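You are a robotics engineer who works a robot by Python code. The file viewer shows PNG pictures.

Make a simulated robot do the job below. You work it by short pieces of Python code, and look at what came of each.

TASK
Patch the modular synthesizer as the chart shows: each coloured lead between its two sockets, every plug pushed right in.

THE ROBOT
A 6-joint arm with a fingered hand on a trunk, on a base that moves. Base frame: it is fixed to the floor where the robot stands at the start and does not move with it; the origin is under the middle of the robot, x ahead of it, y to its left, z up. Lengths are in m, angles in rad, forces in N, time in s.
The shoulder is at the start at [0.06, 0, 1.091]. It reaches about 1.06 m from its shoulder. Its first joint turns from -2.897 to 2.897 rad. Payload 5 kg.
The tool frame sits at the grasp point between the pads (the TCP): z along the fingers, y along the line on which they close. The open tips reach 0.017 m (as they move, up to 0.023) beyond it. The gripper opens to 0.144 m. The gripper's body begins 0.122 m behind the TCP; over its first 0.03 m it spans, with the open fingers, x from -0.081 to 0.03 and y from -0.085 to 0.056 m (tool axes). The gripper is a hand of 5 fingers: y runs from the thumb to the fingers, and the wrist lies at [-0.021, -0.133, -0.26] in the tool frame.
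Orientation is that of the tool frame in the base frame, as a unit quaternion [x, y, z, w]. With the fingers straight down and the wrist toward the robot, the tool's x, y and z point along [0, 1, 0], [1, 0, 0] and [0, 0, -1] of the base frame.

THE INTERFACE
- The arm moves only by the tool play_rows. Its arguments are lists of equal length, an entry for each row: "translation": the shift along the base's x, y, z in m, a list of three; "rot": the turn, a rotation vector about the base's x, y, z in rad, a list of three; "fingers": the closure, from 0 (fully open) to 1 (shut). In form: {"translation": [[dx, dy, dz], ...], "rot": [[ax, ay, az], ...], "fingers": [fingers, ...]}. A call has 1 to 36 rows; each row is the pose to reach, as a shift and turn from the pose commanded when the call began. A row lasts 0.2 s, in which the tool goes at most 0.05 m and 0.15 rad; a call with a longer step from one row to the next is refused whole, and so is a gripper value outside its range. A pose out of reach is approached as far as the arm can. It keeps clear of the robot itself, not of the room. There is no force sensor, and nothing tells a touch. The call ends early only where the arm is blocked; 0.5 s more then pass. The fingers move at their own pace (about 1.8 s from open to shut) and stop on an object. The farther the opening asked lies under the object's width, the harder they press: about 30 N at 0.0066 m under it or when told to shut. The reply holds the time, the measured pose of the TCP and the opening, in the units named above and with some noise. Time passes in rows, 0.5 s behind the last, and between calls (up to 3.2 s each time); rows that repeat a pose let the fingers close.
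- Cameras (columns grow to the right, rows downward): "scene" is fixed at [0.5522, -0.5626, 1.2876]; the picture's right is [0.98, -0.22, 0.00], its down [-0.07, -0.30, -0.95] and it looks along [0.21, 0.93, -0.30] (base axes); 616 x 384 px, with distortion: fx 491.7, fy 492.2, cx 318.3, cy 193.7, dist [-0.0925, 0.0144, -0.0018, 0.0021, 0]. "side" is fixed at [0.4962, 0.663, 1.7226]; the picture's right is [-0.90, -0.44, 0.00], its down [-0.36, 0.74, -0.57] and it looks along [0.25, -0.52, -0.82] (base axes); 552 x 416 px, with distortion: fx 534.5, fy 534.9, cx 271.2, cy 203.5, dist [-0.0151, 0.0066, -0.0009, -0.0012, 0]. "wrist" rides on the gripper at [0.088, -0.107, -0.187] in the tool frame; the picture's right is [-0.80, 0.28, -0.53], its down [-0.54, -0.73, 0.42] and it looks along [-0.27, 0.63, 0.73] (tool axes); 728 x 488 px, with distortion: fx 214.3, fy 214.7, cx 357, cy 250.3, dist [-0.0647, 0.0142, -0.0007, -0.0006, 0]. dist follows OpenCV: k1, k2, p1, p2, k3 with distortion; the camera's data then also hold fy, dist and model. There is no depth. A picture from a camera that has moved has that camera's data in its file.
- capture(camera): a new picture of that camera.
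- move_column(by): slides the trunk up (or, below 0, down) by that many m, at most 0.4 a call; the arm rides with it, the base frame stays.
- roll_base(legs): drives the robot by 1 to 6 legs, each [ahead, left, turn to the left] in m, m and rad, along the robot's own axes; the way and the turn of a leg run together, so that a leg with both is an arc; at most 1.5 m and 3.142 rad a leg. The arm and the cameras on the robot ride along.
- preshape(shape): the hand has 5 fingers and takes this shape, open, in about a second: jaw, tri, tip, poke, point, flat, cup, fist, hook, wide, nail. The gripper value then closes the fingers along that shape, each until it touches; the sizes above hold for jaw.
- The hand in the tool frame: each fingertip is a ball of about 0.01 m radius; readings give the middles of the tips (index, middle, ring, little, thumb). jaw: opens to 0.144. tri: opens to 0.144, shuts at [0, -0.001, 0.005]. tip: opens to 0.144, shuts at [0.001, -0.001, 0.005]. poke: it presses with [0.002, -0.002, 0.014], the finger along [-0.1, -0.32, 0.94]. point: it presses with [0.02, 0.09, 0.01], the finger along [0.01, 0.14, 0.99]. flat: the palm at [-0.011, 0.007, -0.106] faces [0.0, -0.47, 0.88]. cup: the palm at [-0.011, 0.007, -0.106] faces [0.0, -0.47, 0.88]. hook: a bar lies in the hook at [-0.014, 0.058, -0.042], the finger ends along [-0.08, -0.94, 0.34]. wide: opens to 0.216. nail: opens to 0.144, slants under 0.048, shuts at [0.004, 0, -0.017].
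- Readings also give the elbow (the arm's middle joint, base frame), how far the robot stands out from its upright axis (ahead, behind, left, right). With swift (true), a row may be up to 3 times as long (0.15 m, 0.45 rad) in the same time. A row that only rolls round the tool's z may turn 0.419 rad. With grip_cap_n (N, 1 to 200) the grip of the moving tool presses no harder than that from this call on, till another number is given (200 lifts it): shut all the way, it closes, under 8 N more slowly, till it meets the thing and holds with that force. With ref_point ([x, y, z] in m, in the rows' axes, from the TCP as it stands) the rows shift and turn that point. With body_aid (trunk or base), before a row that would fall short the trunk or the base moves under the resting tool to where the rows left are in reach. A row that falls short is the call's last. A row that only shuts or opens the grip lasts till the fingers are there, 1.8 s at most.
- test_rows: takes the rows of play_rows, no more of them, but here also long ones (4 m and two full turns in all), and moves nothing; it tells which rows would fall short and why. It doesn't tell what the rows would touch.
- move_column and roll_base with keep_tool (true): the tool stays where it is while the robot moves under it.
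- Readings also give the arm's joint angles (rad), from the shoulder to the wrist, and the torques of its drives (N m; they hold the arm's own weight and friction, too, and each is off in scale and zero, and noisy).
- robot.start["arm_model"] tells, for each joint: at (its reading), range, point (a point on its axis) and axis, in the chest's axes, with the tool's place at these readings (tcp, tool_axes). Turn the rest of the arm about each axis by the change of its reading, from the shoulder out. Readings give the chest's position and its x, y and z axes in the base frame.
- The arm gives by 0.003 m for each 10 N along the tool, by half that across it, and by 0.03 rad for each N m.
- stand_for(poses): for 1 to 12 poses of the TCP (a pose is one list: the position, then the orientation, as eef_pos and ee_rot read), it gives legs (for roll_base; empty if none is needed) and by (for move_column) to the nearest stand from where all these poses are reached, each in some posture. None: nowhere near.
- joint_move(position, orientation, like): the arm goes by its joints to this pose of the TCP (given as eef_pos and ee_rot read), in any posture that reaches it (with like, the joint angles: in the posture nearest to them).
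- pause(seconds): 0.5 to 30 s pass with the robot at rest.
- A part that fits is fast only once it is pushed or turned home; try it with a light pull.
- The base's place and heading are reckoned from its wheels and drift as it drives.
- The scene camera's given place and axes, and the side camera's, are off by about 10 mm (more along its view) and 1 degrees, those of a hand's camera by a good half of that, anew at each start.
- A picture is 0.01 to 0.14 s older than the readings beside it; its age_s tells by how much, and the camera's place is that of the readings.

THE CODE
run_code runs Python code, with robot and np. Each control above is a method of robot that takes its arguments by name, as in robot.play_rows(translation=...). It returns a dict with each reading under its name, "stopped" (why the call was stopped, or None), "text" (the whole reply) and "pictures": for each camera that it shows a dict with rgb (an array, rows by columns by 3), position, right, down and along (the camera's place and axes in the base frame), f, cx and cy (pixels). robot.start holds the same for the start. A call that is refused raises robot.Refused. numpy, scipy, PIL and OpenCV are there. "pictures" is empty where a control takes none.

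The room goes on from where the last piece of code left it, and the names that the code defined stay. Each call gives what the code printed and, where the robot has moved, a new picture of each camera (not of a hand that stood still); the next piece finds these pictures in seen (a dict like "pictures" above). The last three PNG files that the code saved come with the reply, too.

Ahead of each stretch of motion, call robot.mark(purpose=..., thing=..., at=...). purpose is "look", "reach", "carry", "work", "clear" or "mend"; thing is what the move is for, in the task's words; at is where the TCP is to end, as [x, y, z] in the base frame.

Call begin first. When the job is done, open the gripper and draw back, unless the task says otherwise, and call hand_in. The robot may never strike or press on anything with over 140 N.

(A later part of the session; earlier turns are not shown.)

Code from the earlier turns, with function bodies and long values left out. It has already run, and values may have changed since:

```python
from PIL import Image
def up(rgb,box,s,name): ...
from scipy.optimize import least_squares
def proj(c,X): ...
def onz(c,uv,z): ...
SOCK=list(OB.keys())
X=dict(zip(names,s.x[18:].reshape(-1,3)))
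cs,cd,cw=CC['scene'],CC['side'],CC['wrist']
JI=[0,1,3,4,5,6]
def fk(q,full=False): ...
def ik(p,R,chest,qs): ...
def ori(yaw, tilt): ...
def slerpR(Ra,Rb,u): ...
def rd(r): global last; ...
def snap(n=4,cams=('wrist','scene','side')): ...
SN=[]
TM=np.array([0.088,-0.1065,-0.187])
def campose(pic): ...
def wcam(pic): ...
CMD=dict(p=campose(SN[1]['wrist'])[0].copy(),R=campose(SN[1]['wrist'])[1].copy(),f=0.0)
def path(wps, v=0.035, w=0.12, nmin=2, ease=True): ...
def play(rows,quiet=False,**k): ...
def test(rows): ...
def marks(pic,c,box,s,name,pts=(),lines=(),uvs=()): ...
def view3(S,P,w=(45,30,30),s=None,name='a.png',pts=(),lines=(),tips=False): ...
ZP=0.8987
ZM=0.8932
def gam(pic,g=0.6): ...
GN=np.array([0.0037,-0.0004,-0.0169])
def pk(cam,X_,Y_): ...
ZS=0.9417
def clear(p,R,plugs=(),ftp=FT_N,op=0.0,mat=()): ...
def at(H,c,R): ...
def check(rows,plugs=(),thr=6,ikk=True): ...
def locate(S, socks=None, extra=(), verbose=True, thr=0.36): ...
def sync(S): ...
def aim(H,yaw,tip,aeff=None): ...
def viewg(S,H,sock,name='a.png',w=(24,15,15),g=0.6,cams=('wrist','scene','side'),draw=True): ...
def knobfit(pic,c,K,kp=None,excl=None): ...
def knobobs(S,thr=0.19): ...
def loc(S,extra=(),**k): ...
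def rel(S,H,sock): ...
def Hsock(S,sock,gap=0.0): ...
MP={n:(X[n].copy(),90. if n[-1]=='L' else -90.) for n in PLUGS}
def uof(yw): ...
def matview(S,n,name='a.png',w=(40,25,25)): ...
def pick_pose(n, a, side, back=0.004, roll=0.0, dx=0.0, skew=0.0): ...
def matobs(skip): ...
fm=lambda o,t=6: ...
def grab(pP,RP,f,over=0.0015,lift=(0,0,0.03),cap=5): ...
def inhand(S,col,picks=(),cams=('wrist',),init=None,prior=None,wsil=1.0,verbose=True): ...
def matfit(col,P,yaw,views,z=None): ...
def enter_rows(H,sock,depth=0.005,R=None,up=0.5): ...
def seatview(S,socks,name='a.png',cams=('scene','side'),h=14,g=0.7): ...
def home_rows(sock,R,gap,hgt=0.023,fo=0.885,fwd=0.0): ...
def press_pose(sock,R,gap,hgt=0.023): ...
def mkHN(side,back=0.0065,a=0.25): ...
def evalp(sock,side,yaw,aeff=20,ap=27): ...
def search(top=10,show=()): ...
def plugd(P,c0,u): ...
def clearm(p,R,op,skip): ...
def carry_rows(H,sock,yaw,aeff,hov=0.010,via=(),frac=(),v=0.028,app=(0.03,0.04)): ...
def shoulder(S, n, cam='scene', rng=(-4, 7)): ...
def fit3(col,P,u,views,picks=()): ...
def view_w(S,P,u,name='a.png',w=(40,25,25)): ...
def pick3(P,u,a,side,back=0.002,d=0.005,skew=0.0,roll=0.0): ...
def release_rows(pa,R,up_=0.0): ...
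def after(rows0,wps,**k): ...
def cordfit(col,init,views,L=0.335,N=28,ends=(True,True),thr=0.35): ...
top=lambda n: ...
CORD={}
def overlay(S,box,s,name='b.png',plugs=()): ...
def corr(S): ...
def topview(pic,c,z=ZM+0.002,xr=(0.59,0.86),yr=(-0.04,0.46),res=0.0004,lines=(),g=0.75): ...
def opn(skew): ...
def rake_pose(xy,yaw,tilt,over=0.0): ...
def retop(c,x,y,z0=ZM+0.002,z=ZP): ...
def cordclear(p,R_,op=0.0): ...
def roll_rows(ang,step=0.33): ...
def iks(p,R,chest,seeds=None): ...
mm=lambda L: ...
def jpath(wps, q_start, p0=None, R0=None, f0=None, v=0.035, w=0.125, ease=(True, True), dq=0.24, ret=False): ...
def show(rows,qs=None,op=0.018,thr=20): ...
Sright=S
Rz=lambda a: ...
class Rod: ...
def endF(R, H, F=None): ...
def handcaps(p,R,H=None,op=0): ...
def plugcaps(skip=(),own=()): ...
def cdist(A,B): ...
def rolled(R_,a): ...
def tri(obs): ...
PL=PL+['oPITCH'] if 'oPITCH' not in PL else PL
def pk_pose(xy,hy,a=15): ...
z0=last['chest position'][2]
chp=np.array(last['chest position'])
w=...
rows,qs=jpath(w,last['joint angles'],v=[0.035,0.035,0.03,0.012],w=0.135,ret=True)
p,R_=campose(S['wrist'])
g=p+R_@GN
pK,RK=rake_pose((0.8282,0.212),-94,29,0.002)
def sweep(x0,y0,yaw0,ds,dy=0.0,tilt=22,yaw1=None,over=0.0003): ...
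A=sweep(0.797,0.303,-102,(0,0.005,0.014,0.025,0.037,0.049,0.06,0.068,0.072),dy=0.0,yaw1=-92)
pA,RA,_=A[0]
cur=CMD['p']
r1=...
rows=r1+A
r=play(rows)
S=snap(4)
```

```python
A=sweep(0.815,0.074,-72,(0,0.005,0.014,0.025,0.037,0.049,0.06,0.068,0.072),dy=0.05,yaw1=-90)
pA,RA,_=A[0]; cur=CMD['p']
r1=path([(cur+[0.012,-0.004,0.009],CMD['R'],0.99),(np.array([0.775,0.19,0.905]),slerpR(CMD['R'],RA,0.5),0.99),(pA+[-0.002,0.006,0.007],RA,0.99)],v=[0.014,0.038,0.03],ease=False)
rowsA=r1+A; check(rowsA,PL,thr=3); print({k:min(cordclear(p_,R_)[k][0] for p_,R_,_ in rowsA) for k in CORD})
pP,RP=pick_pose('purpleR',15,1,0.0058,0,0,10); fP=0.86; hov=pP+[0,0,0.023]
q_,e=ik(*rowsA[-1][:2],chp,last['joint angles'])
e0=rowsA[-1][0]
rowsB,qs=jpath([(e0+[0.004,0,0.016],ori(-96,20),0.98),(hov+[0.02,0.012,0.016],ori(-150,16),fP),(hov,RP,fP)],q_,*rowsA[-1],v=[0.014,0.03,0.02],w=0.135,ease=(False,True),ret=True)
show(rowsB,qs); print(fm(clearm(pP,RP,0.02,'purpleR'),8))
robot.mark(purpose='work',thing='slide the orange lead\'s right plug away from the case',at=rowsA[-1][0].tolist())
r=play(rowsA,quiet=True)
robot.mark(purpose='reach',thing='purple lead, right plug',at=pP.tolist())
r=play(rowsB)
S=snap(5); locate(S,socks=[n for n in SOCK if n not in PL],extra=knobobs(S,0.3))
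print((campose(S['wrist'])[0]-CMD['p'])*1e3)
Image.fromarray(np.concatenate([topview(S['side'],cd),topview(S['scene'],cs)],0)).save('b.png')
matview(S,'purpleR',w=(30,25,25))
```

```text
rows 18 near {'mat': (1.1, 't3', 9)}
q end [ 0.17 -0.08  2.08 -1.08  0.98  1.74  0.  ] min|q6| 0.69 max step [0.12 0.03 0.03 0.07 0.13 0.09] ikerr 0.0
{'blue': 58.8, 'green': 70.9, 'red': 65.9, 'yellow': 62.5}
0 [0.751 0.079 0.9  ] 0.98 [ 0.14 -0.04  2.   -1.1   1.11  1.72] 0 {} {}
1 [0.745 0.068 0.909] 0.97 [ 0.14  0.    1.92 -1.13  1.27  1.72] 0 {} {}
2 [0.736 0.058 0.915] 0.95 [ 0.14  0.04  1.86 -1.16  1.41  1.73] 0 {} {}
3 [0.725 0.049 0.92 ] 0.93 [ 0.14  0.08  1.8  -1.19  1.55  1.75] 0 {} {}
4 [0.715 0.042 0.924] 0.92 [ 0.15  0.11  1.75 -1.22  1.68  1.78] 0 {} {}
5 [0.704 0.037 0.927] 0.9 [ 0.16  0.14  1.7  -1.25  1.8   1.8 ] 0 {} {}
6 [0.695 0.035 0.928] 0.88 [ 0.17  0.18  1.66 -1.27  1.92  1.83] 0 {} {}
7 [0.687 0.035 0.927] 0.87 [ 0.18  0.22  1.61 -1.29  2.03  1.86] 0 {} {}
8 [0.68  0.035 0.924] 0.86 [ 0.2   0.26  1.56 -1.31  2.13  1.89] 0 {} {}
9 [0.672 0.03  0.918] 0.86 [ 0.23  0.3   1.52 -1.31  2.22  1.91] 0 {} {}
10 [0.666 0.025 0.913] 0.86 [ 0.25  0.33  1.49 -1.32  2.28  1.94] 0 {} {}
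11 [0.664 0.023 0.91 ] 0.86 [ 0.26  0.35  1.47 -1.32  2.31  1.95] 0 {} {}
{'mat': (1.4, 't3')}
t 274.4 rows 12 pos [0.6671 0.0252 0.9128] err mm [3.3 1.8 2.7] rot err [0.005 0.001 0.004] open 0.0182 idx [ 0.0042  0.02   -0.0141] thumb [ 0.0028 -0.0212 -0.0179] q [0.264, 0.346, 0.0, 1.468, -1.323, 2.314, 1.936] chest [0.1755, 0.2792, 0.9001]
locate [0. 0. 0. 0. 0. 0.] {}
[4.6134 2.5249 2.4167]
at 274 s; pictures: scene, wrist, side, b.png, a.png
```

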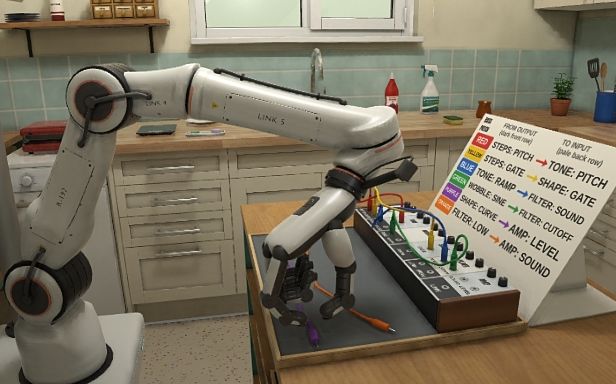

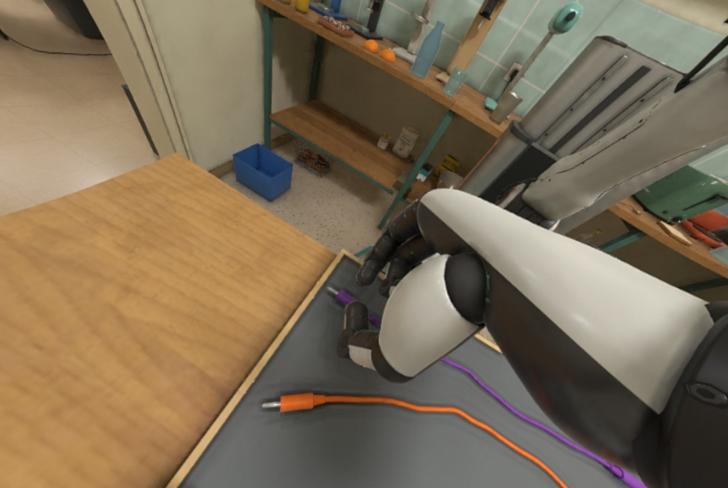

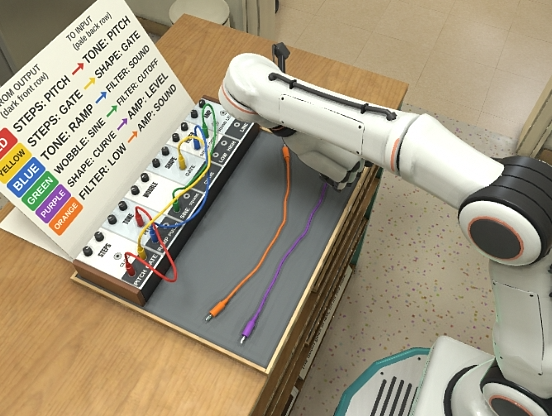

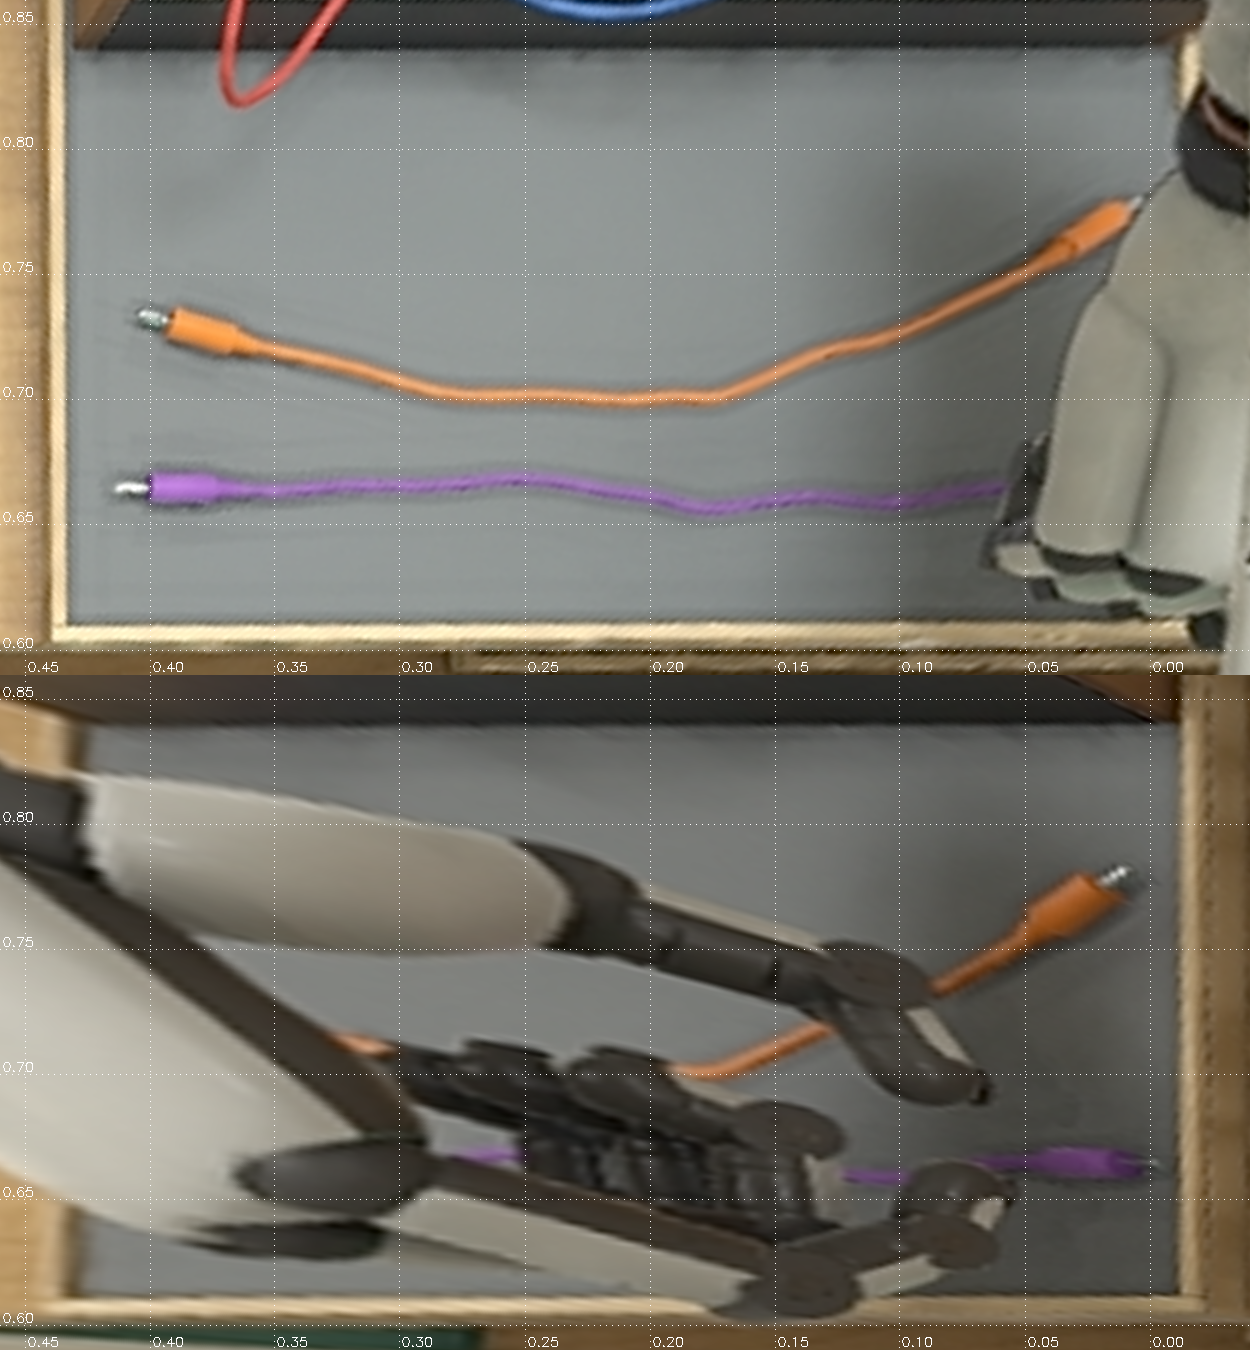

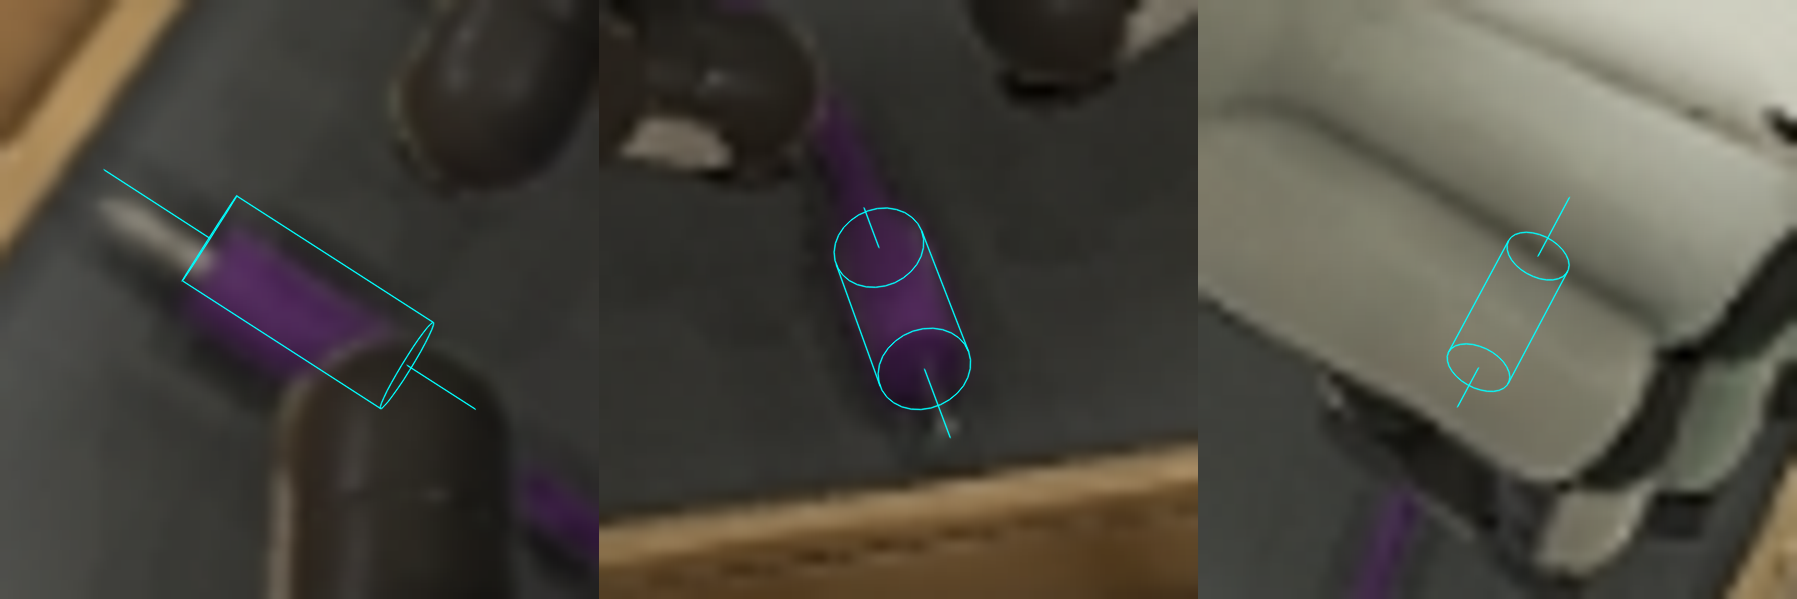

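```python
o=matfit('orange',np.array([0.768,0.021,ZP]),-57,[(S['scene'],cs),(S['side'],cd)]); print(o); MP['orangeR']=(o[0],o[1])
o=matfit('orange',np.array([0.728,0.380,ZP]),80,[(S['side'],cd)]); print(o); MP['orangeL']=(o[0],o[1])
MP.pop('redR',None)
cw=wcam(S['wrist'])
ow=matfit('orange',MP['orangeR'][0],MP['orangeR'][1],[(S['wrist'],cw)]); print('wrist orange',ow,(ow[0]-MP['orangeR'][0])*1e3)
Pp,yp=MP['purpleR']
tipw=onz(cw,pk('wrist',100,205),ZP); shw=onz(cw,pk('wrist',205,268),ZP); print('wrist purple',(tipw-(Pp+uof(yp)*.027))*1e3,(shw-(Pp+uof(yp)*.013))*1e3)
ob=[(Pp+uof(yp)*.027,pk('wrist',100,205),0.5,'pt'),(Pp+uof(yp)*.013,pk('wrist',205,268),0.4,'ps'),(MP['orangeR'][0],proj(cw,ow[0]),0.5,'o')]
locate(S,socks=['oPITCH'],extra=ob); p,R_=campose(S['wrist']); print((p-CMD['p'])*1e3)
view3(S,p+R_@GN,w=(30,25,25),tips=True,name='b.png'); matview(S,'purpleR',w=(30,25,25))
```

```text
(array([0.7658, 0.0269, 0.8987]), -56.355417390564924, 0.10457128673630585)
(array([0.7262, 0.3797, 0.8987]), 73.42610496155213, 0.06977683751631472)
wrist orange (array([0.7699, 0.0276, 0.8987]), -56.882471042650515, 0.08082100295393903) [4.0967 0.658  0.    ]
wrist purple [3.8777 1.9571 0.    ] [3.3721 1.4311 0.    ]
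locate [-3.8 -1.3 -0.1 -0.1 -0.   2.7] {'pt': [-0.4, -0.5], 'ps': [-0.2, 0.2], 'o': [0.6, -0.1]}
[0.8419 1.2023 2.3306]
at 274 s; pictures: b.png, a.png
```

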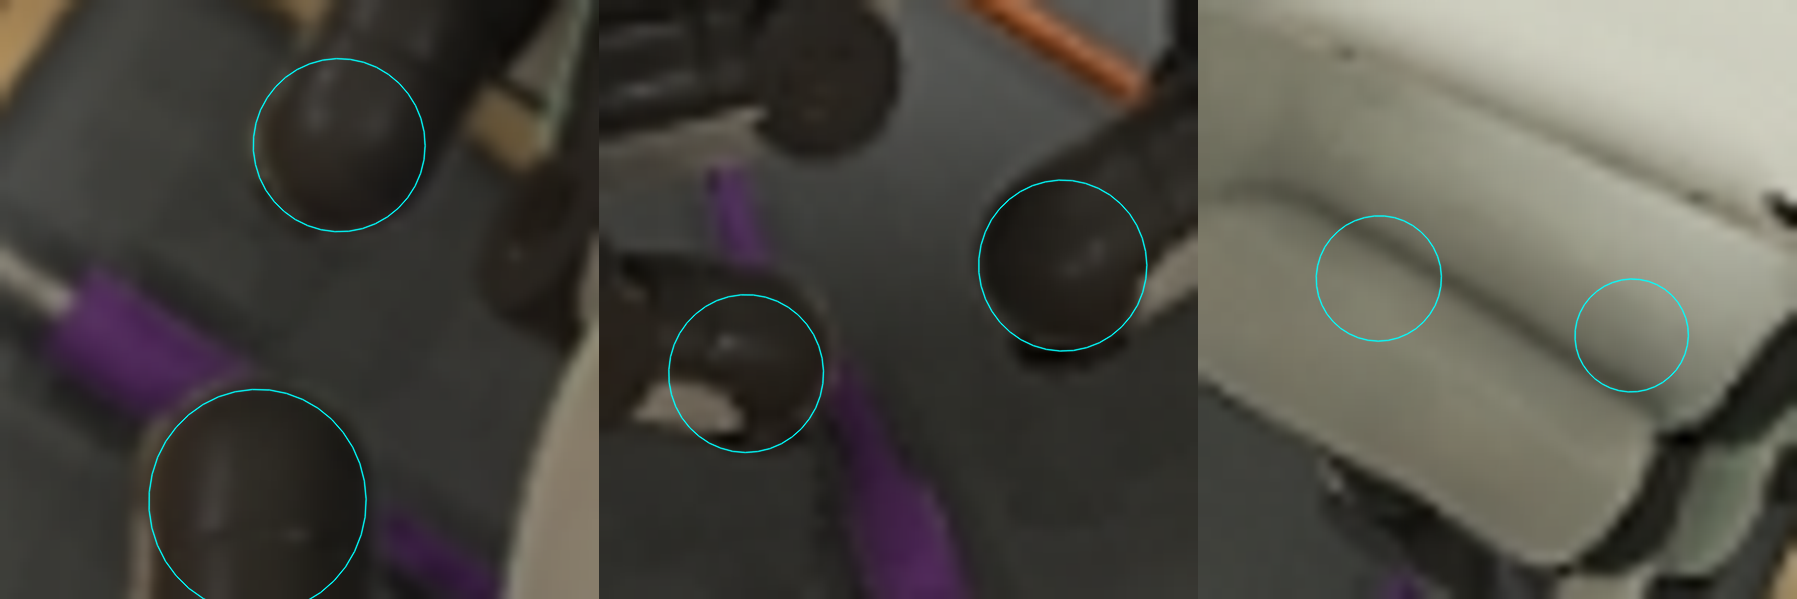

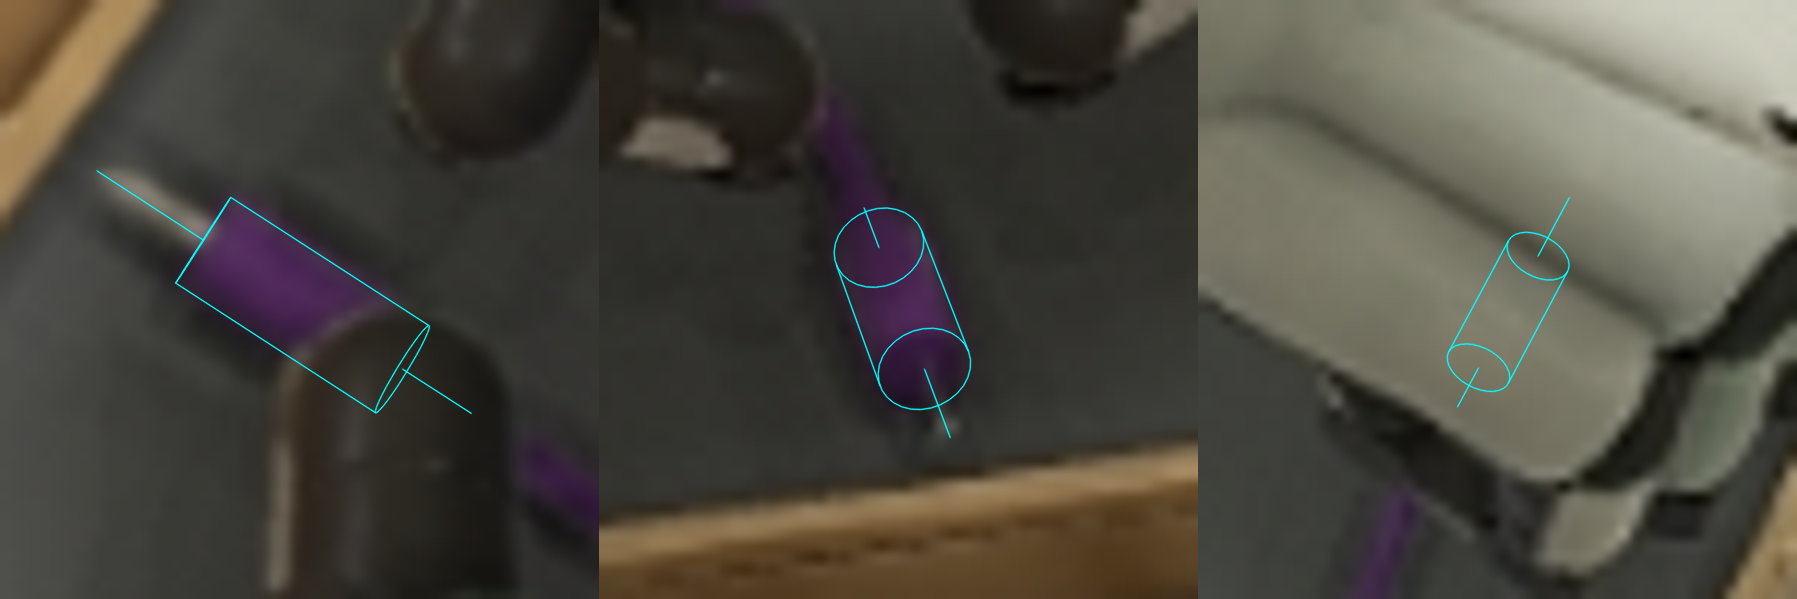

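```python
sync(S)
L=grab(pP,RP,fP,over=0.0012)
r=play([(CMD['p'],CMD['R'],1.0)]*2,grip_cap_n=15,quiet=True)
robot.mark(purpose='carry',thing='purple lead, first plug, to SHAPE: CURVE',at=(X['oCURVE']+[0,0,0.04]).tolist())
p=CMD['p'].copy()
L=[(p+np.array([0.008*k*k,0.004*k*k,0.032*k]),RP,1.0) for k in (0.15,0.4,0.7,1.0)]
r=play(L)
S=snap(5)
H=inhand(S,'purple',cams=('wrist',),init=(np.array([.006,-.0021,-.009]),np.array([.965,0.0,.26])))
viewg(S,H,'oCURVE',w=(24,20,18))
```

```text
t 275.9 rows 6 pos [0.6636 0.0221 0.8865] err mm [-0.2 -1.3  0.6] rot err [ 0.003 -0.    -0.004] open 0.0182 idx [ 0.0042  0.0202 -0.016 ] thumb [ 0.0028 -0.0212 -0.0179] q [0.269, 0.356, 0.0, 1.518, -1.26, 2.225, 2.025] chest [0.1756, 0.2791, 0.9001]
 torques [0.85, -25.56, -1.0, -14.34, -1.65, 0.18, 0.06]
t 277.2 rows 1 pos [0.6645 0.0235 0.886 ] err mm [0.7 0.1 0.1] rot err [ 0.001 -0.002 -0.004] open 0.006 idx [ 0.0056  0.0108 -0.0165] thumb [ 0.0029 -0.0136 -0.0192] q [0.269, 0.358, 0.0, 1.517, -1.26, 2.227, 2.025] chest [0.1755, 0.2792, 0.9001]
t 279.1 rows 4 pos [0.6728 0.0267 0.9176] err mm [ 1.  -0.7 -0.3] rot err [ 0.001  0.001 -0.005] open 0.0024 idx [ 0.0056  0.0108 -0.0165] thumb [ 0.0031 -0.0126 -0.0178] q [0.257, 0.363, 0.0, 1.433, -1.351, 2.358, 1.909] chest [0.1756, 0.2792, 0.9001]
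centre [ 6.3 -0.8 -7.7] a 21.6 b 5.2 tip [31.3  1.6  2.2] pick res []
at 279 s; pictures: scene, wrist, side, a.png
```

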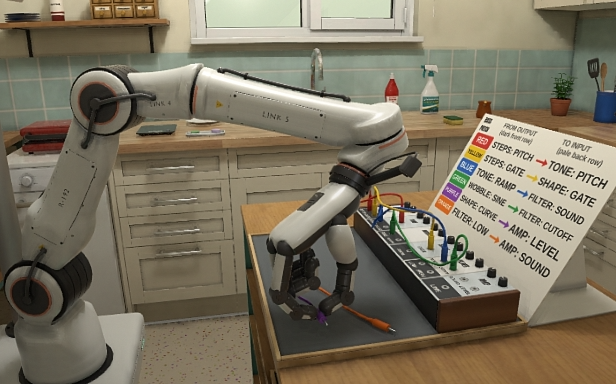

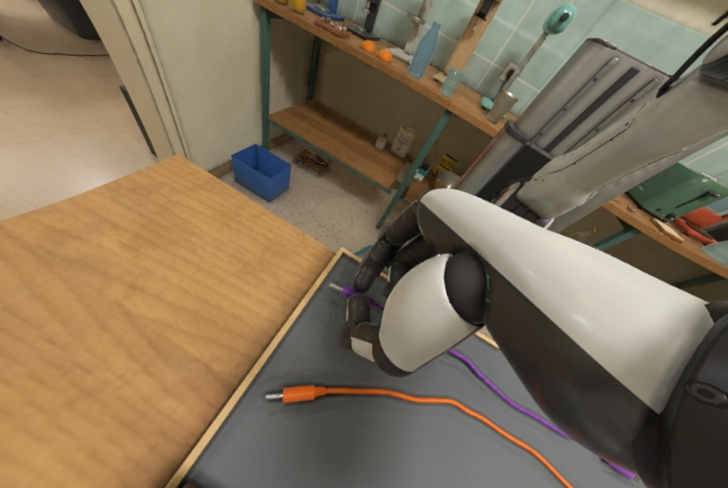

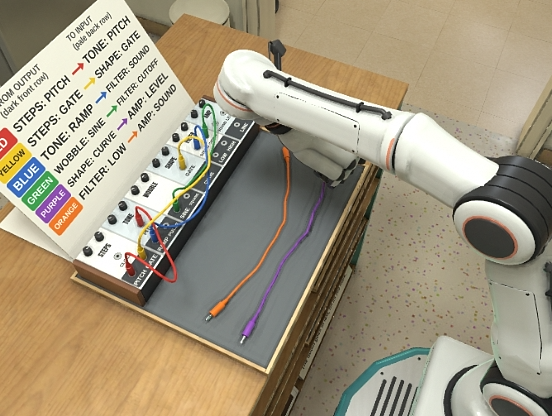

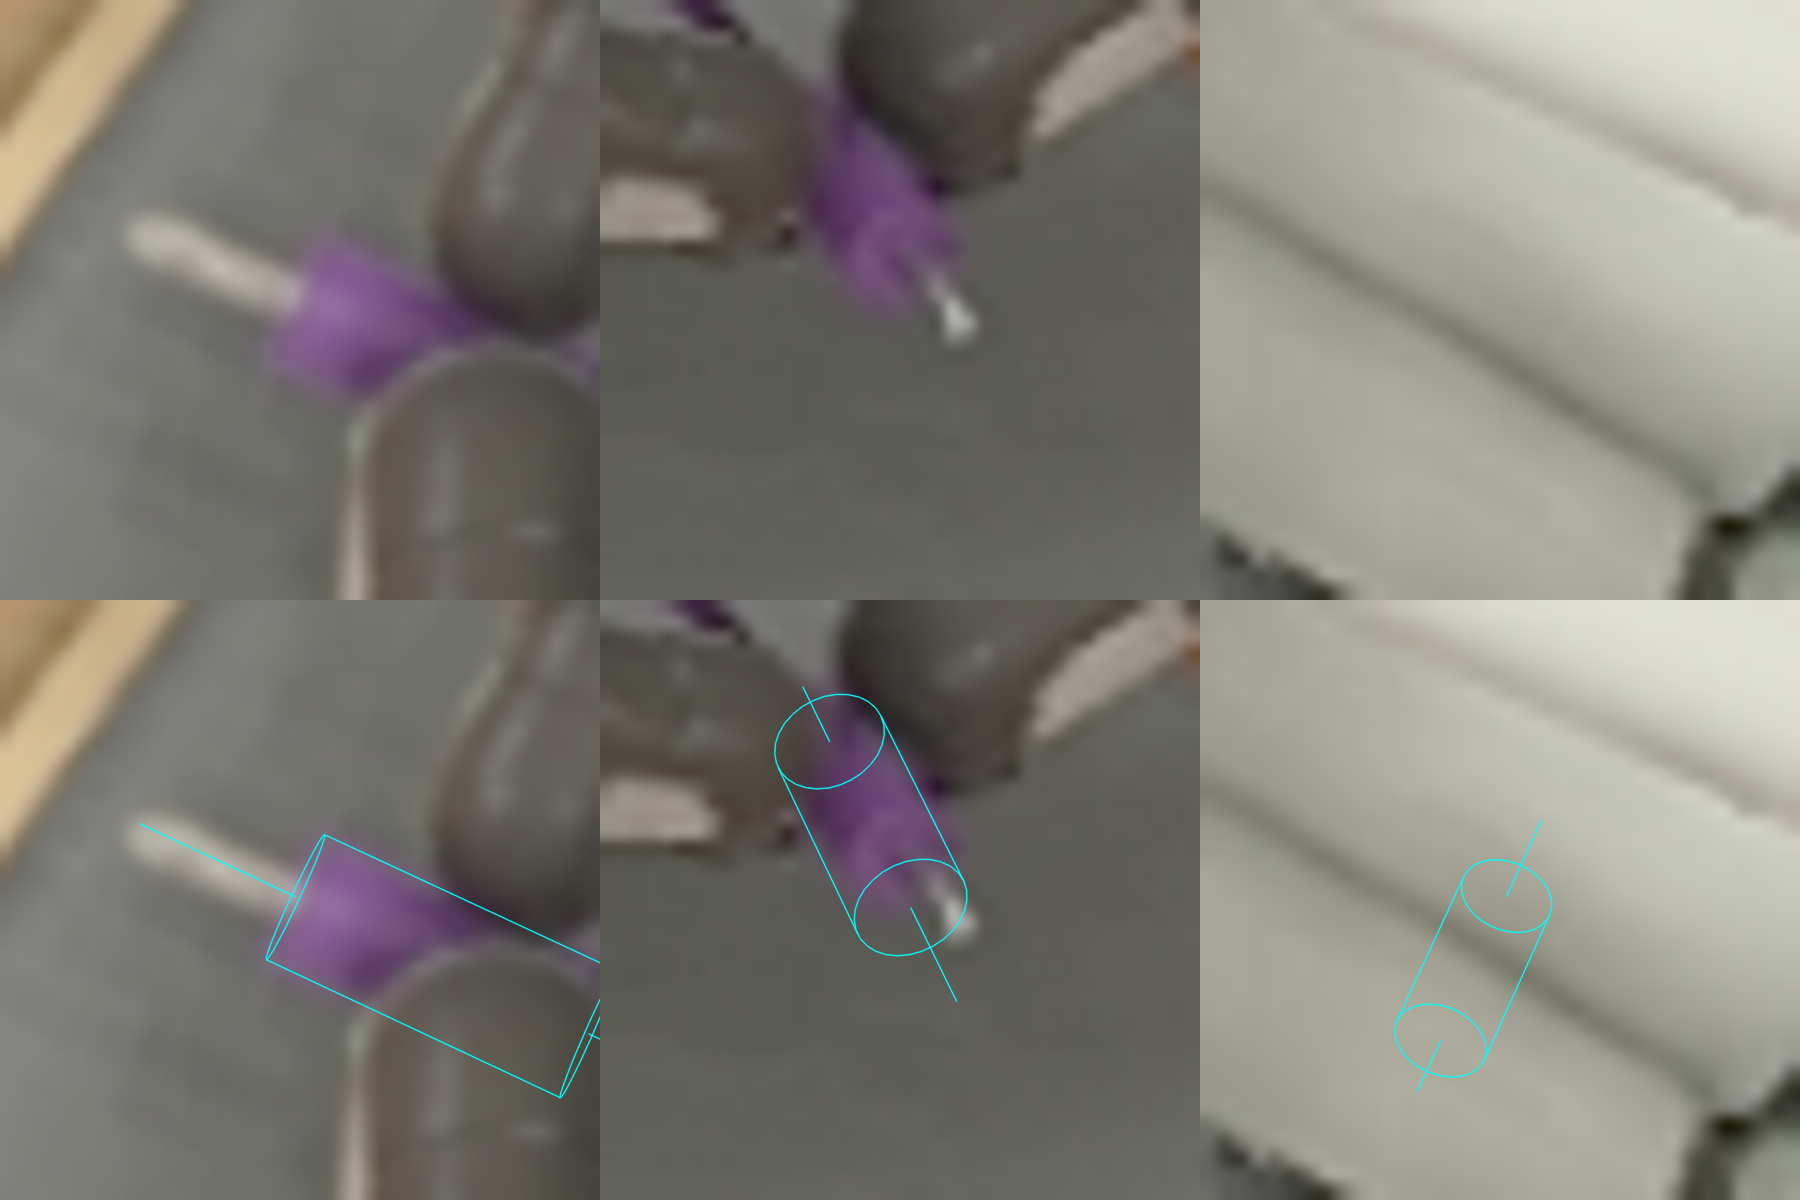

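```python
picks=[('wrist',.027,pk('wrist',131,228),0.25),('wrist',.013,pk('wrist',295,298),0.35),('scene',.027,pk('scene',962,328),0.8),('scene',.013,pk('scene',905,258),0.8)]
H=inhand(S,'purple',cams=('wrist',),init=(np.array([.006,-.0021,-.009]),np.array([.965,0.0,.26])),picks=picks,wsil=0.3,prior=np.array([.003,.001,.0012,.15,.1]))
Sk=[s_ for s_ in SN if abs(s_['r']['clock']-263.4)<0.3][-1]; Sk0=[s_ for s_ in SN if abs(s_['r']['clock']-259.7)<0.3][-1]
locate(Sk,socks=[n for n in SOCK if n not in PL],extra=knobobs(Sk,0.3))
V=[(S['scene'],cs),(Sk['scene'],cs),(Sk['wrist'],wcam(Sk['wrist'])),(Sk0['wrist'],wcam(Sk0['wrist']))]
CORD['green']=cordfit('green',CORD['green'],V+[(Sright['wrist'],wcam(Sright['wrist']))],L=0.32)
for c_ in('blue','yellow'): CORD[c_]=cordfit(c_,CORD[c_],V+[(S['side'],cd)],L=0.322)
for k in('green','blue','yellow'): print(k,((CORD[k]-[0,0,ZS])*1e3).round(0).astype(int).tolist())
a=marks(dict(rgb=gam(Sk['scene'],0.8)),cs,(350,170,490,300),6,None,lines=list(CORD.values())); b=marks(dict(rgb=gam(Sk['wrist'],0.8)),wcam(Sk['wrist']),(100,70,360,330),3,None,lines=[CORD[k][:-4] for k in('blue','yellow')]+[CORD['green']])
Image.fromarray(np.concatenate([a,b],1)).save('b.png')
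s='oCURVE'; chp=np.array(last['chest position'])
for yaw in (115,120,125,130,135,140):
    o=[]
    for dz in (-0.015,0.006):
        p_,R_=aim(H,yaw,X[s]+[0,0,dz],20); o+=[fm(clear(p_,R_,PL),10),fm(cordclear(p_,R_),10)]
    print(yaw,o,ik(p_,R_,chp,[0.56,0.6,0,1.1,0.25,2.4,2.2])[0][JI].round(2))
```

```text
centre [ 6.9 -1.7 -9.5] a 14.3 b 0.0 tip [33.1 -1.7 -2.8] pick res [[0.2, -0.1], [0.0, 0.0], [1.9, 1.1], [1.7, 0.9]]
locate [-0.4 -1.6  0.1  0.5  1.3  0.6] {'oPULSE': [0.0, -0.1], 'oSQUARE': [0.1, -0.0], 'oLOW': [-0.1, 0.1], 'oHIGH': [0.1, -0.0], 'oLINE': [0.2, -0.1], 'k4': [-0.0, 0.2], 'k5': [-0.2, -0.1], 'k6': [-0.1, 0.0], 'k7': [0.0, 0.1], 'k8': [0.1, 0.2], 'k9': [0.0, 0.1]}
green len 0.302
blue len 0.315
yellow len 0.318
green [[911, 90, 35], [912, 90, 47], [914, 86, 57], [916, 78, 63], [917, 68, 63], [915, 60, 57], [912, 57, 47], [907, 59, 37], [903, 65, 29], [898, 73, 22], [894, 82, 16], [890, 91, 10], [887, 100, 6], [883, 111, 4], [880, 121, 3], [877, 132, 2], [875, 143, 2], [875, 154, 2], [874, 166, 2], [874, 177, 3], [874, 188, 5], [873, 198, 9], [872, 209, 15], [870, 218, 21], [868, 228, 27], [868, 239, 33], [869, 250, 35], [870, 261, 35]]
blue [[911, 122, 35], [909, 123, 47], [907, 124, 58], [901, 127, 68], [894, 131, 76], [886, 137, 80], [877, 145, 83], [869, 153, 84], [862, 162, 83], [855, 172, 82], [849, 182, 79], [842, 191, 75], [836, 200, 70], [830, 208, 63], [827, 216, 55], [825, 223, 46], [824, 231, 38], [824, 240, 31], [826, 249, 25], [829, 260, 20], [832, 270, 16], [837, 281, 13], [843, 290, 12], [851, 299, 14], [858, 308, 16], [864, 317, 20], [868, 327, 26], [870, 333, 35]]
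yellow [[911, 176, 35], [913, 175, 46], [911, 173, 57], [906, 170, 68], [898, 168, 76], [888, 165, 82], [877, 165, 84], [865, 166, 82], [855, 171, 79], [845, 178, 77], [838, 187, 78], [833, 198, 80], [830, 209, 81], [830, 220, 81], [831, 232, 81], [833, 243, 81], [836, 255, 81], [839, 266, 81], [843, 277, 81], [846, 289, 79], [851, 299, 76], [855, 309, 72], [859, 319, 66], [864, 328, 60], [868, 338, 53], [869, 347, 46], [870, 358, 40], [870, 369, 35]]
115 [{'case': (6.7, 'i2')}, {'blue': (-9.4, 'r1'), 'green': (4.1, 't3'), 'yellow': (-2.9, 'r1')}, {}, {'blue': (-9.2, 'm2'), 'yellow': (-0.8, 'r1')}] [0.57 0.44 1.51 0.65 1.91 2.34]
120 [{'case': (6.7, 'i2')}, {'blue': (-10.5, 'r1'), 'green': (4.0, 't3'), 'yellow': (-2.6, 'r2')}, {}, {'blue': (-6.4, 'm1'), 'yellow': (-1.5, 'r1')}] [0.57 0.51 1.41 0.56 2.04 2.28]
125 [{'case': (6.7, 'i2'), 'iFSOUND': (8.5, 'tj')}, {'blue': (-6.9, 'r1'), 'green': (4.0, 't3'), 'yellow': (-1.9, 'r2')}, {}, {'blue': (-3.1, 'm1'), 'yellow': (-1.5, 'r1')}] [0.57 0.58 1.31 0.45 2.17 2.21]
130 [{'case': (6.8, 'i2'), 'iFSOUND': (5.5, 'tj')}, {'blue': (-3.3, 'r1'), 'green': (4.1, 't3'), 'yellow': (-1.6, 'r2')}, {'iFSOUND': (8.8, 'tj')}, {'blue': (0.6, 'm1'), 'yellow': (-0.3, 'r1')}] [0.56 0.65 1.2  0.34 2.32 2.13]
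135 [{'case': (6.9, 'i2'), 'iFSOUND': (3.1, 'tj')}, {'blue': (-0.5, 'r1'), 'green': (4.2, 't3'), 'yellow': (-0.7, 'r2')}, {'iFSOUND': (6.5, 'tj')}, {'blue': (2.2, 'r2'), 'yellow': (0.8, 'r1')}] [0.55 0.72 1.07 0.21 2.48 2.03]
140 [{'case': (7.2, 'i2'), 'iFSOUND': (1.7, 'tj')}, {'blue': (2.6, 'r1'), 'green': (4.4, 't3'), 'yellow': (0.5, 'r2')}, {'iFSOUND': (5.2, 'tj')}, {'blue': (1.5, 'r2'), 'yellow': (2.6, 'r1')}] [0.54 0.8  0.94 0.03 2.69 1.88]
at 279 s; pictures: b.png
```

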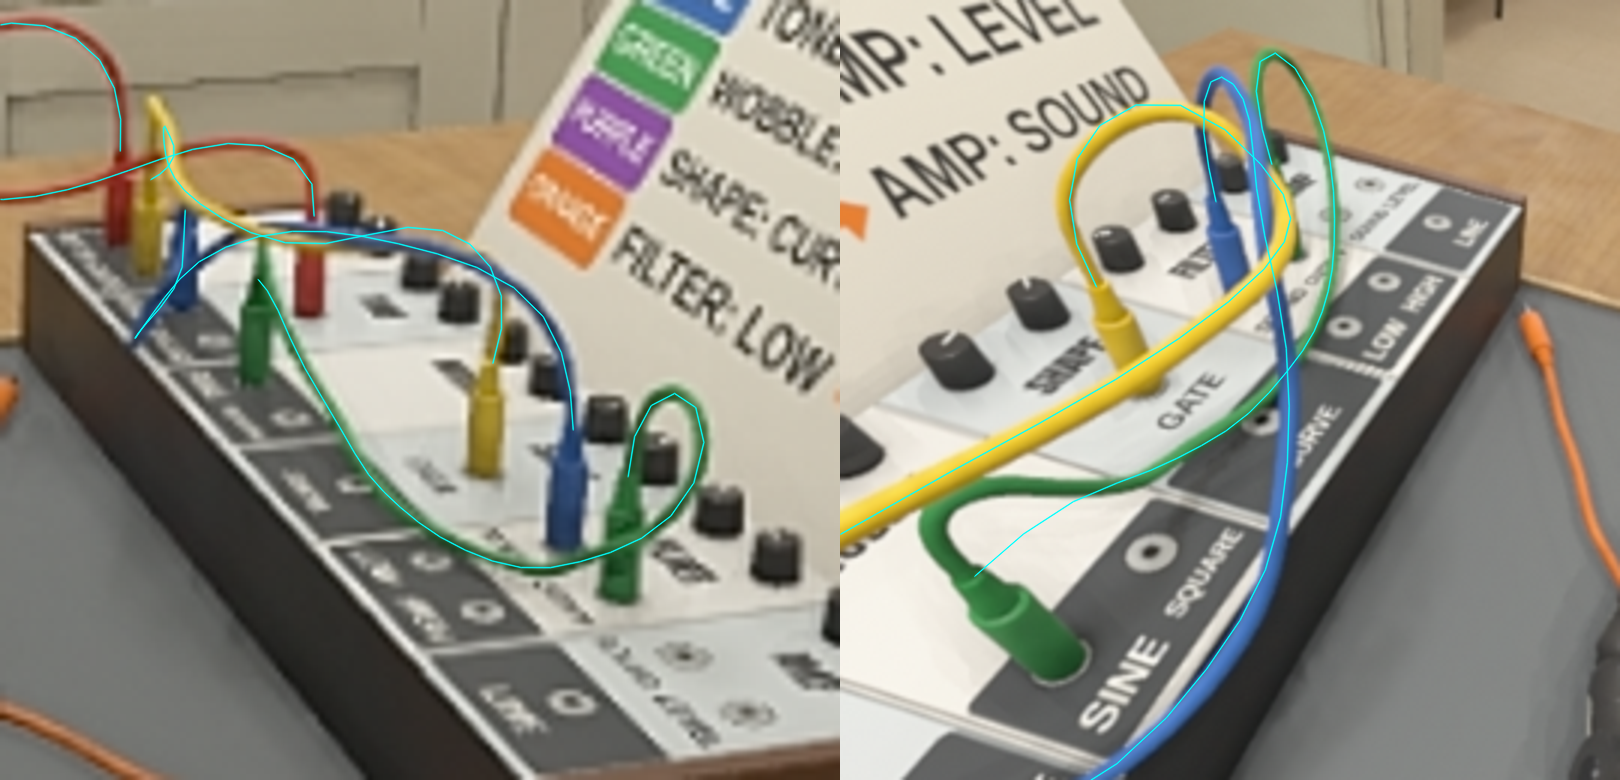

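```python
tip0=X[s]+[-0.010,0.006,0.010]
pF,RF=aim(H,130,tip0,21)
w=[((0.735,0.06,0.975),ori(165,-18),1.0),(pF+[-0.04,-0.036,0.016],ori(135,-62),1.0,[0.55,0.6,0,1.2,0.2,2.3,2.1]),(pF+[-0.012,-0.01,0.003],RF,1.0),(pF,RF,1.0)]
rows,qs=jpath(w,last['joint angles'],v=[0.026,0.026,0.018,0.008],w=0.11,ret=True)
show(rows,qs,thr=12); print([round((p_+R_@(H[0]+H[1]*.027))[2]-ZS,3) for p_,R_,_ in rows]); print([(p_+R_@TM).round(3).tolist() for p_,R_,_ in rows[::3]]); test(rows)
```

```text
ik fails at 1 0.06597279300518687 [ 0.47  0.51  0.    1.09 -1.15  2.86  1.58]
0 [0.671 0.029 0.92 ] 1.0 [ 0.26  0.37  1.41 -1.35  2.39  1.89] 0 {} {}
1 [0.671 0.033 0.924] 1.0 [ 0.29  0.39  1.36 -1.34  2.46  1.83] 0 {} {}
2 [0.675 0.04  0.929] 1.0 [ 0.32  0.41  1.3  -1.33  2.56  1.77] 0 {} {}
3 [0.682 0.048 0.935] 1.0 [ 0.35  0.43  1.24 -1.31  2.65  1.71] 0 {} {}
4 [0.691 0.057 0.94 ] 1.0 [ 0.38  0.45  1.19 -1.28  2.73  1.66] 0 {} {}
5 [0.701 0.064 0.945] 1.0 [ 0.41  0.47  1.14 -1.24  2.79  1.62] 0 {} {}
6 [0.712 0.071 0.947] 1.0 [ 0.45  0.49  1.1  -1.19  2.85  1.59] 0 {} {}
7 [0.718 0.075 0.938] 1.0 [ 0.48  0.52  1.09 -1.11  2.86  1.58] 0 {} {}
8 [0.727 0.084 0.932] 1.0 [ 0.51  0.54  1.09 -1.    2.85  1.61] 0 {} {}
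9 [0.738 0.095 0.93 ] 1.0 [ 0.53  0.56  1.09 -0.88  2.83  1.66] 0 {} {}
10 [0.75  0.106 0.931] 1.0 [ 0.55  0.58  1.09 -0.75  2.81  1.7 ] 0 {} {}
11 [0.763 0.117 0.937] 1.0 [ 0.57  0.59  1.09 -0.63  2.79  1.75] 0 {} {}
12 [0.778 0.128 0.945] 1.0 [ 0.58  0.61  1.09 -0.49  2.76  1.81] 0 {} {}
13 [0.793 0.137 0.957] 1.0 [ 0.59  0.62  1.09 -0.36  2.73  1.86] 0 {} {}
14 [0.809 0.146 0.972] 1.0 [ 0.6   0.62  1.09 -0.22  2.69  1.92] 0 {} {}
15 [0.825 0.153 0.99 ] 1.0 [ 0.61  0.63  1.1  -0.08  2.65  1.97] 0 {} {}
16 [0.838 0.162 1.002] 1.0 [0.61 0.62 1.12 0.05 2.58 2.02] 0 {} {}
17 [0.849 0.173 0.995] 1.0 [0.6  0.61 1.19 0.2  2.45 2.07] 0 {} {}
18 [0.858 0.182 0.985] 1.0 [0.59 0.59 1.26 0.29 2.35 2.1 ] 0 {} {}
19 [0.865 0.188 0.984] 1.0 [0.57 0.59 1.26 0.33 2.31 2.13] 0 {'blue': (8.8, 'i2'), 'yellow': (6.3, 'm2')} {}
20 [0.869 0.191 0.982] 1.0 [0.56 0.6  1.25 0.33 2.31 2.14] 0 {'blue': (6.0, 'm2'), 'yellow': (2.0, 'm2')} {}
21 [0.871 0.192 0.982] 1.0 [0.56 0.61 1.24 0.33 2.3  2.14] 0 {'blue': (3.9, 'm2'), 'yellow': (0.7, 'm2')} {}
[np.float64(-0.011), np.float64(-0.009), np.float64(-0.006), np.float64(-0.003), np.float64(-0.0), np.float64(0.002), np.float64(0.001), np.float64(-0.011), np.float64(-0.02), np.float64(-0.025), np.float64(-0.026), np.float64(-0.024), np.float64(-0.018), np.float64(-0.008), np.float64(0.005), np.float64(0.021), np.float64(0.032), np.float64(0.024), np.float64(0.013), np.float64(0.012), np.float64(0.011), np.float64(0.01)]
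[[0.781, 0.004, 1.123], [0.767, -0.037, 1.133], [0.755, -0.072, 1.125], [0.746, -0.094, 1.064], [0.745, -0.088, 1.025], [0.757, -0.068, 1.008], [0.769, -0.033, 0.97], [0.781, -0.022, 0.966]]
every row is in reach
fingertips at the last pose, as now bent (base frame): [[0.852, 0.19, 0.982], [0.821, 0.145, 1.02], [0.823, 0.141, 1.046], [0.823, 0.139, 1.064], [0.866, 0.171, 0.984]]
at 279 s; pictures: scene, wrist, side
```

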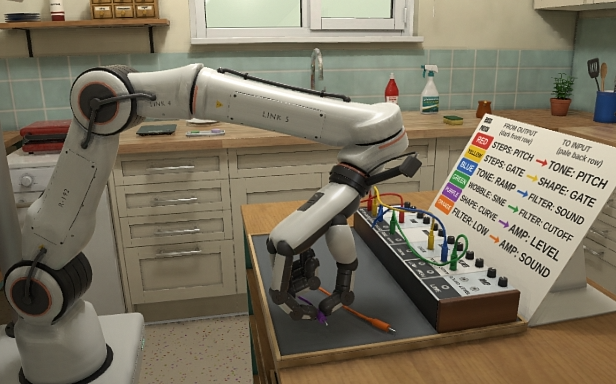

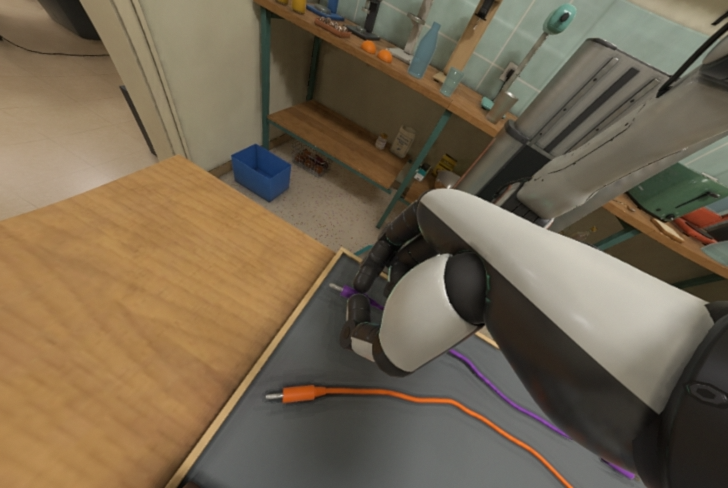

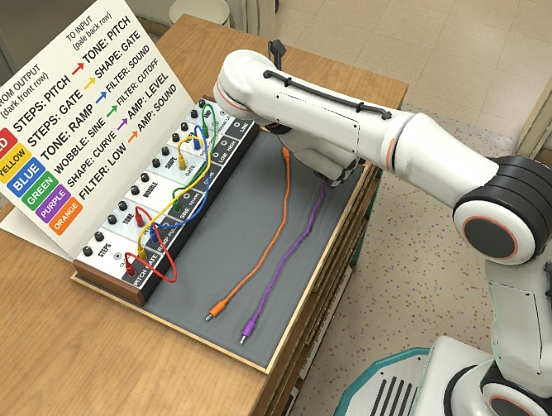

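```python
def via(p,qa,qb,t,q6=None):
    # pose at p whose wrist joints lie a share t of the way from qa to qb
    chp=np.array(last['chest position']); q=np.array(qa)*(1-t)+np.array(qb)*t
    if q6 is not None: q[5]=q6
    def f(x): qq=q.copy(); qq[[0,1,3]]=x; return fk(qq)[0]+chp-p
    q[[0,1,3]]=least_squares(f,q[[0,1,3]]).x; return np.array(p,float),fk(q)[1],q
def angs(R_): return 'yaw %.0f tilt %.0f roll %.0f'%(np.degrees(np.arctan2(R_[1,1],R_[0,1])),np.degrees(np.arctan2(R_[2,0],-R_[2,2])),np.degrees(np.arcsin(R_[2,1])))
qa=np.array(last['joint angles']); qb,_=ik(pF,RF,chp,[0.55,0.6,0,1.2,0.2,2.3,2.1])
w=[]
for p_,t in (((0.71,0.05,0.955),0.25),((0.76,0.09,0.985),0.55),(pF+[-0.052,-0.047,0.012],0.87)):
    a,R_,q=via(np.array(p_),qa,qb,t); w.append((a,R_,1.0,q)); print(angs(R_))
w+=[(pF+[-0.014,-0.012,0.003],RF,1.0),(pF,RF,1.0)]
rows,qs=jpath(w,qa,v=[0.026,0.026,0.026,0.018,0.008],w=0.11,ret=True)
show(rows,qs,thr=12); print([float(round((p_+R_@(H[0]+H[1]*.027))[2]-ZS,3)) for p_,R_,_ in rows]); print([(p_+R_@TM).round(3).tolist() for p_,R_,_ in rows[::3]])
```

```text
yaw 173 tilt -2 roll -19
yaw 149 tilt -31 roll -24
yaw 131 tilt -60 roll -9
0 [0.674 0.028 0.921] 1.0 [ 0.26  0.36  1.42 -1.33  2.35  1.92] 0 {} {}
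1 [0.679 0.03  0.927] 1.0 [ 0.29  0.35  1.39 -1.27  2.35  1.92] 0 {} {}
2 [0.687 0.034 0.936] 1.0 [ 0.32  0.34  1.35 -1.18  2.35  1.93] 0 {} {}
3 [0.696 0.039 0.945] 1.0 [ 0.35  0.34  1.32 -1.09  2.35  1.95] 0 {} {}
4 [0.705 0.045 0.951] 1.0 [ 0.38  0.34  1.29 -0.99  2.35  1.96] 0 {} {}
5 [0.713 0.053 0.957] 1.0 [ 0.42  0.34  1.27 -0.89  2.34  1.97] 0 {} {}
6 [0.722 0.06  0.962] 1.0 [ 0.45  0.34  1.25 -0.79  2.34  1.99] 0 {} {}
7 [0.732 0.067 0.968] 1.0 [ 0.49  0.34  1.24 -0.69  2.34  2.  ] 0 {} {}
8 [0.743 0.075 0.974] 1.0 [ 0.52  0.35  1.22 -0.58  2.33  2.02] 0 {} {}
9 [0.754 0.084 0.981] 1.0 [ 0.54  0.36  1.22 -0.48  2.33  2.03] 0 {} {}
10 [0.766 0.096 0.988] 1.0 [ 0.56  0.37  1.22 -0.37  2.33  2.05] 0 {} {}
11 [0.776 0.108 0.99 ] 1.0 [ 0.58  0.38  1.23 -0.26  2.32  2.06] 0 {} {}
12 [0.786 0.119 0.991] 1.0 [ 0.6   0.4   1.25 -0.16  2.32  2.08] 0 {} {}
13 [0.796 0.129 0.992] 1.0 [ 0.61  0.42  1.26 -0.06  2.32  2.1 ] 0 {} {}
14 [0.808 0.138 0.992] 1.0 [0.62 0.44 1.28 0.04 2.31 2.11] 0 {} {}
15 [0.823 0.148 0.994] 1.0 [0.62 0.48 1.28 0.14 2.31 2.11] 0 {} {}
16 [0.836 0.16  0.99 ] 1.0 [0.61 0.52 1.28 0.21 2.32 2.11] 0 {} {}
17 [0.849 0.172 0.986] 1.0 [0.6  0.56 1.27 0.26 2.34 2.1 ] 0 {} {}
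18 [0.858 0.182 0.985] 1.0 [0.58 0.59 1.26 0.3  2.35 2.1 ] 0 {} {}
19 [0.865 0.188 0.985] 1.0 [0.57 0.6  1.25 0.32 2.33 2.11] 0 {'blue': (8.2, 'i2'), 'yellow': (6.4, 'm2')} {}
20 [0.869 0.191 0.983] 1.0 [0.56 0.61 1.25 0.33 2.32 2.13] 0 {'blue': (6.0, 'm2'), 'yellow': (1.9, 'm2')} {}
21 [0.871 0.192 0.982] 1.0 [0.56 0.61 1.24 0.33 2.3  2.14] 0 {'blue': (3.9, 'm2'), 'yellow': (0.7, 'm2')} {}
[-0.01, -0.004, 0.003, 0.009, 0.014, 0.016, 0.018, 0.021, 0.025, 0.029, 0.032, 0.032, 0.03, 0.027, 0.026, 0.025, 0.02, 0.015, 0.013, 0.013, 0.011, 0.01]
[[0.78, 0.005, 1.126], [0.754, -0.032, 1.158], [0.729, -0.063, 1.159], [0.715, -0.083, 1.139], [0.716, -0.08, 1.089], [0.732, -0.064, 1.024], [0.769, -0.032, 0.969], [0.781, -0.022, 0.966]]
at 279 s; pictures: none, as the robot has not moved
```

```python
r=play(rows)
S=snap(6)
up(gam(S['scene'],0.8),(280,130,540,330),5,'b.png'); up(gam(S['side'],0.8),(110,90,310,270),6,'c.png')
locate(S,socks=[n for n in SOCK if n not in PL and n!=s],extra=knobobs(S,0.3))
viewg(S,H,s); rel(S,H,s)
```

```text
t 283.9 rows 22 pos [0.871  0.1909 0.981 ] err mm [ 0.1 -1.6 -0.5] rot err [-0.    -0.001 -0.005] open 0.0011 idx [ 0.0053  0.0113 -0.0151] thumb [ 0.0031 -0.0126 -0.0178] q [0.567, 0.6, 0.0, 1.25, 0.34, 2.3, 2.145] chest [0.1779, 0.2783, 0.9006]
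Traceback (most recent call last):
  File "code187", line 5, in <module>
    locate(S,socks=[n for n in SOCK if n not in PL and n!=s],extra=knobobs(S,0.3))
    ~~~~~~^^^^^^^^^^^^^^^^^^^^^^^^^^^^^^^^^^^^^^^^^^^^^^^^^^^^^^^^^^^^^^^^^^^^^^^^
  File "code39", line 11, in locate
    o=fitsock(pic,c,X[n])
  File "code18", line 21, in fitsock
    s=least_squares(res,uv,diff_step=None,x_scale=1,method='lm'); uv=s.x
ValueError: Method 'lm' doesn't work when the number of residuals is less than the number of variables.
at 284 s; pictures: scene, wrist, side, b.png, c.png
```

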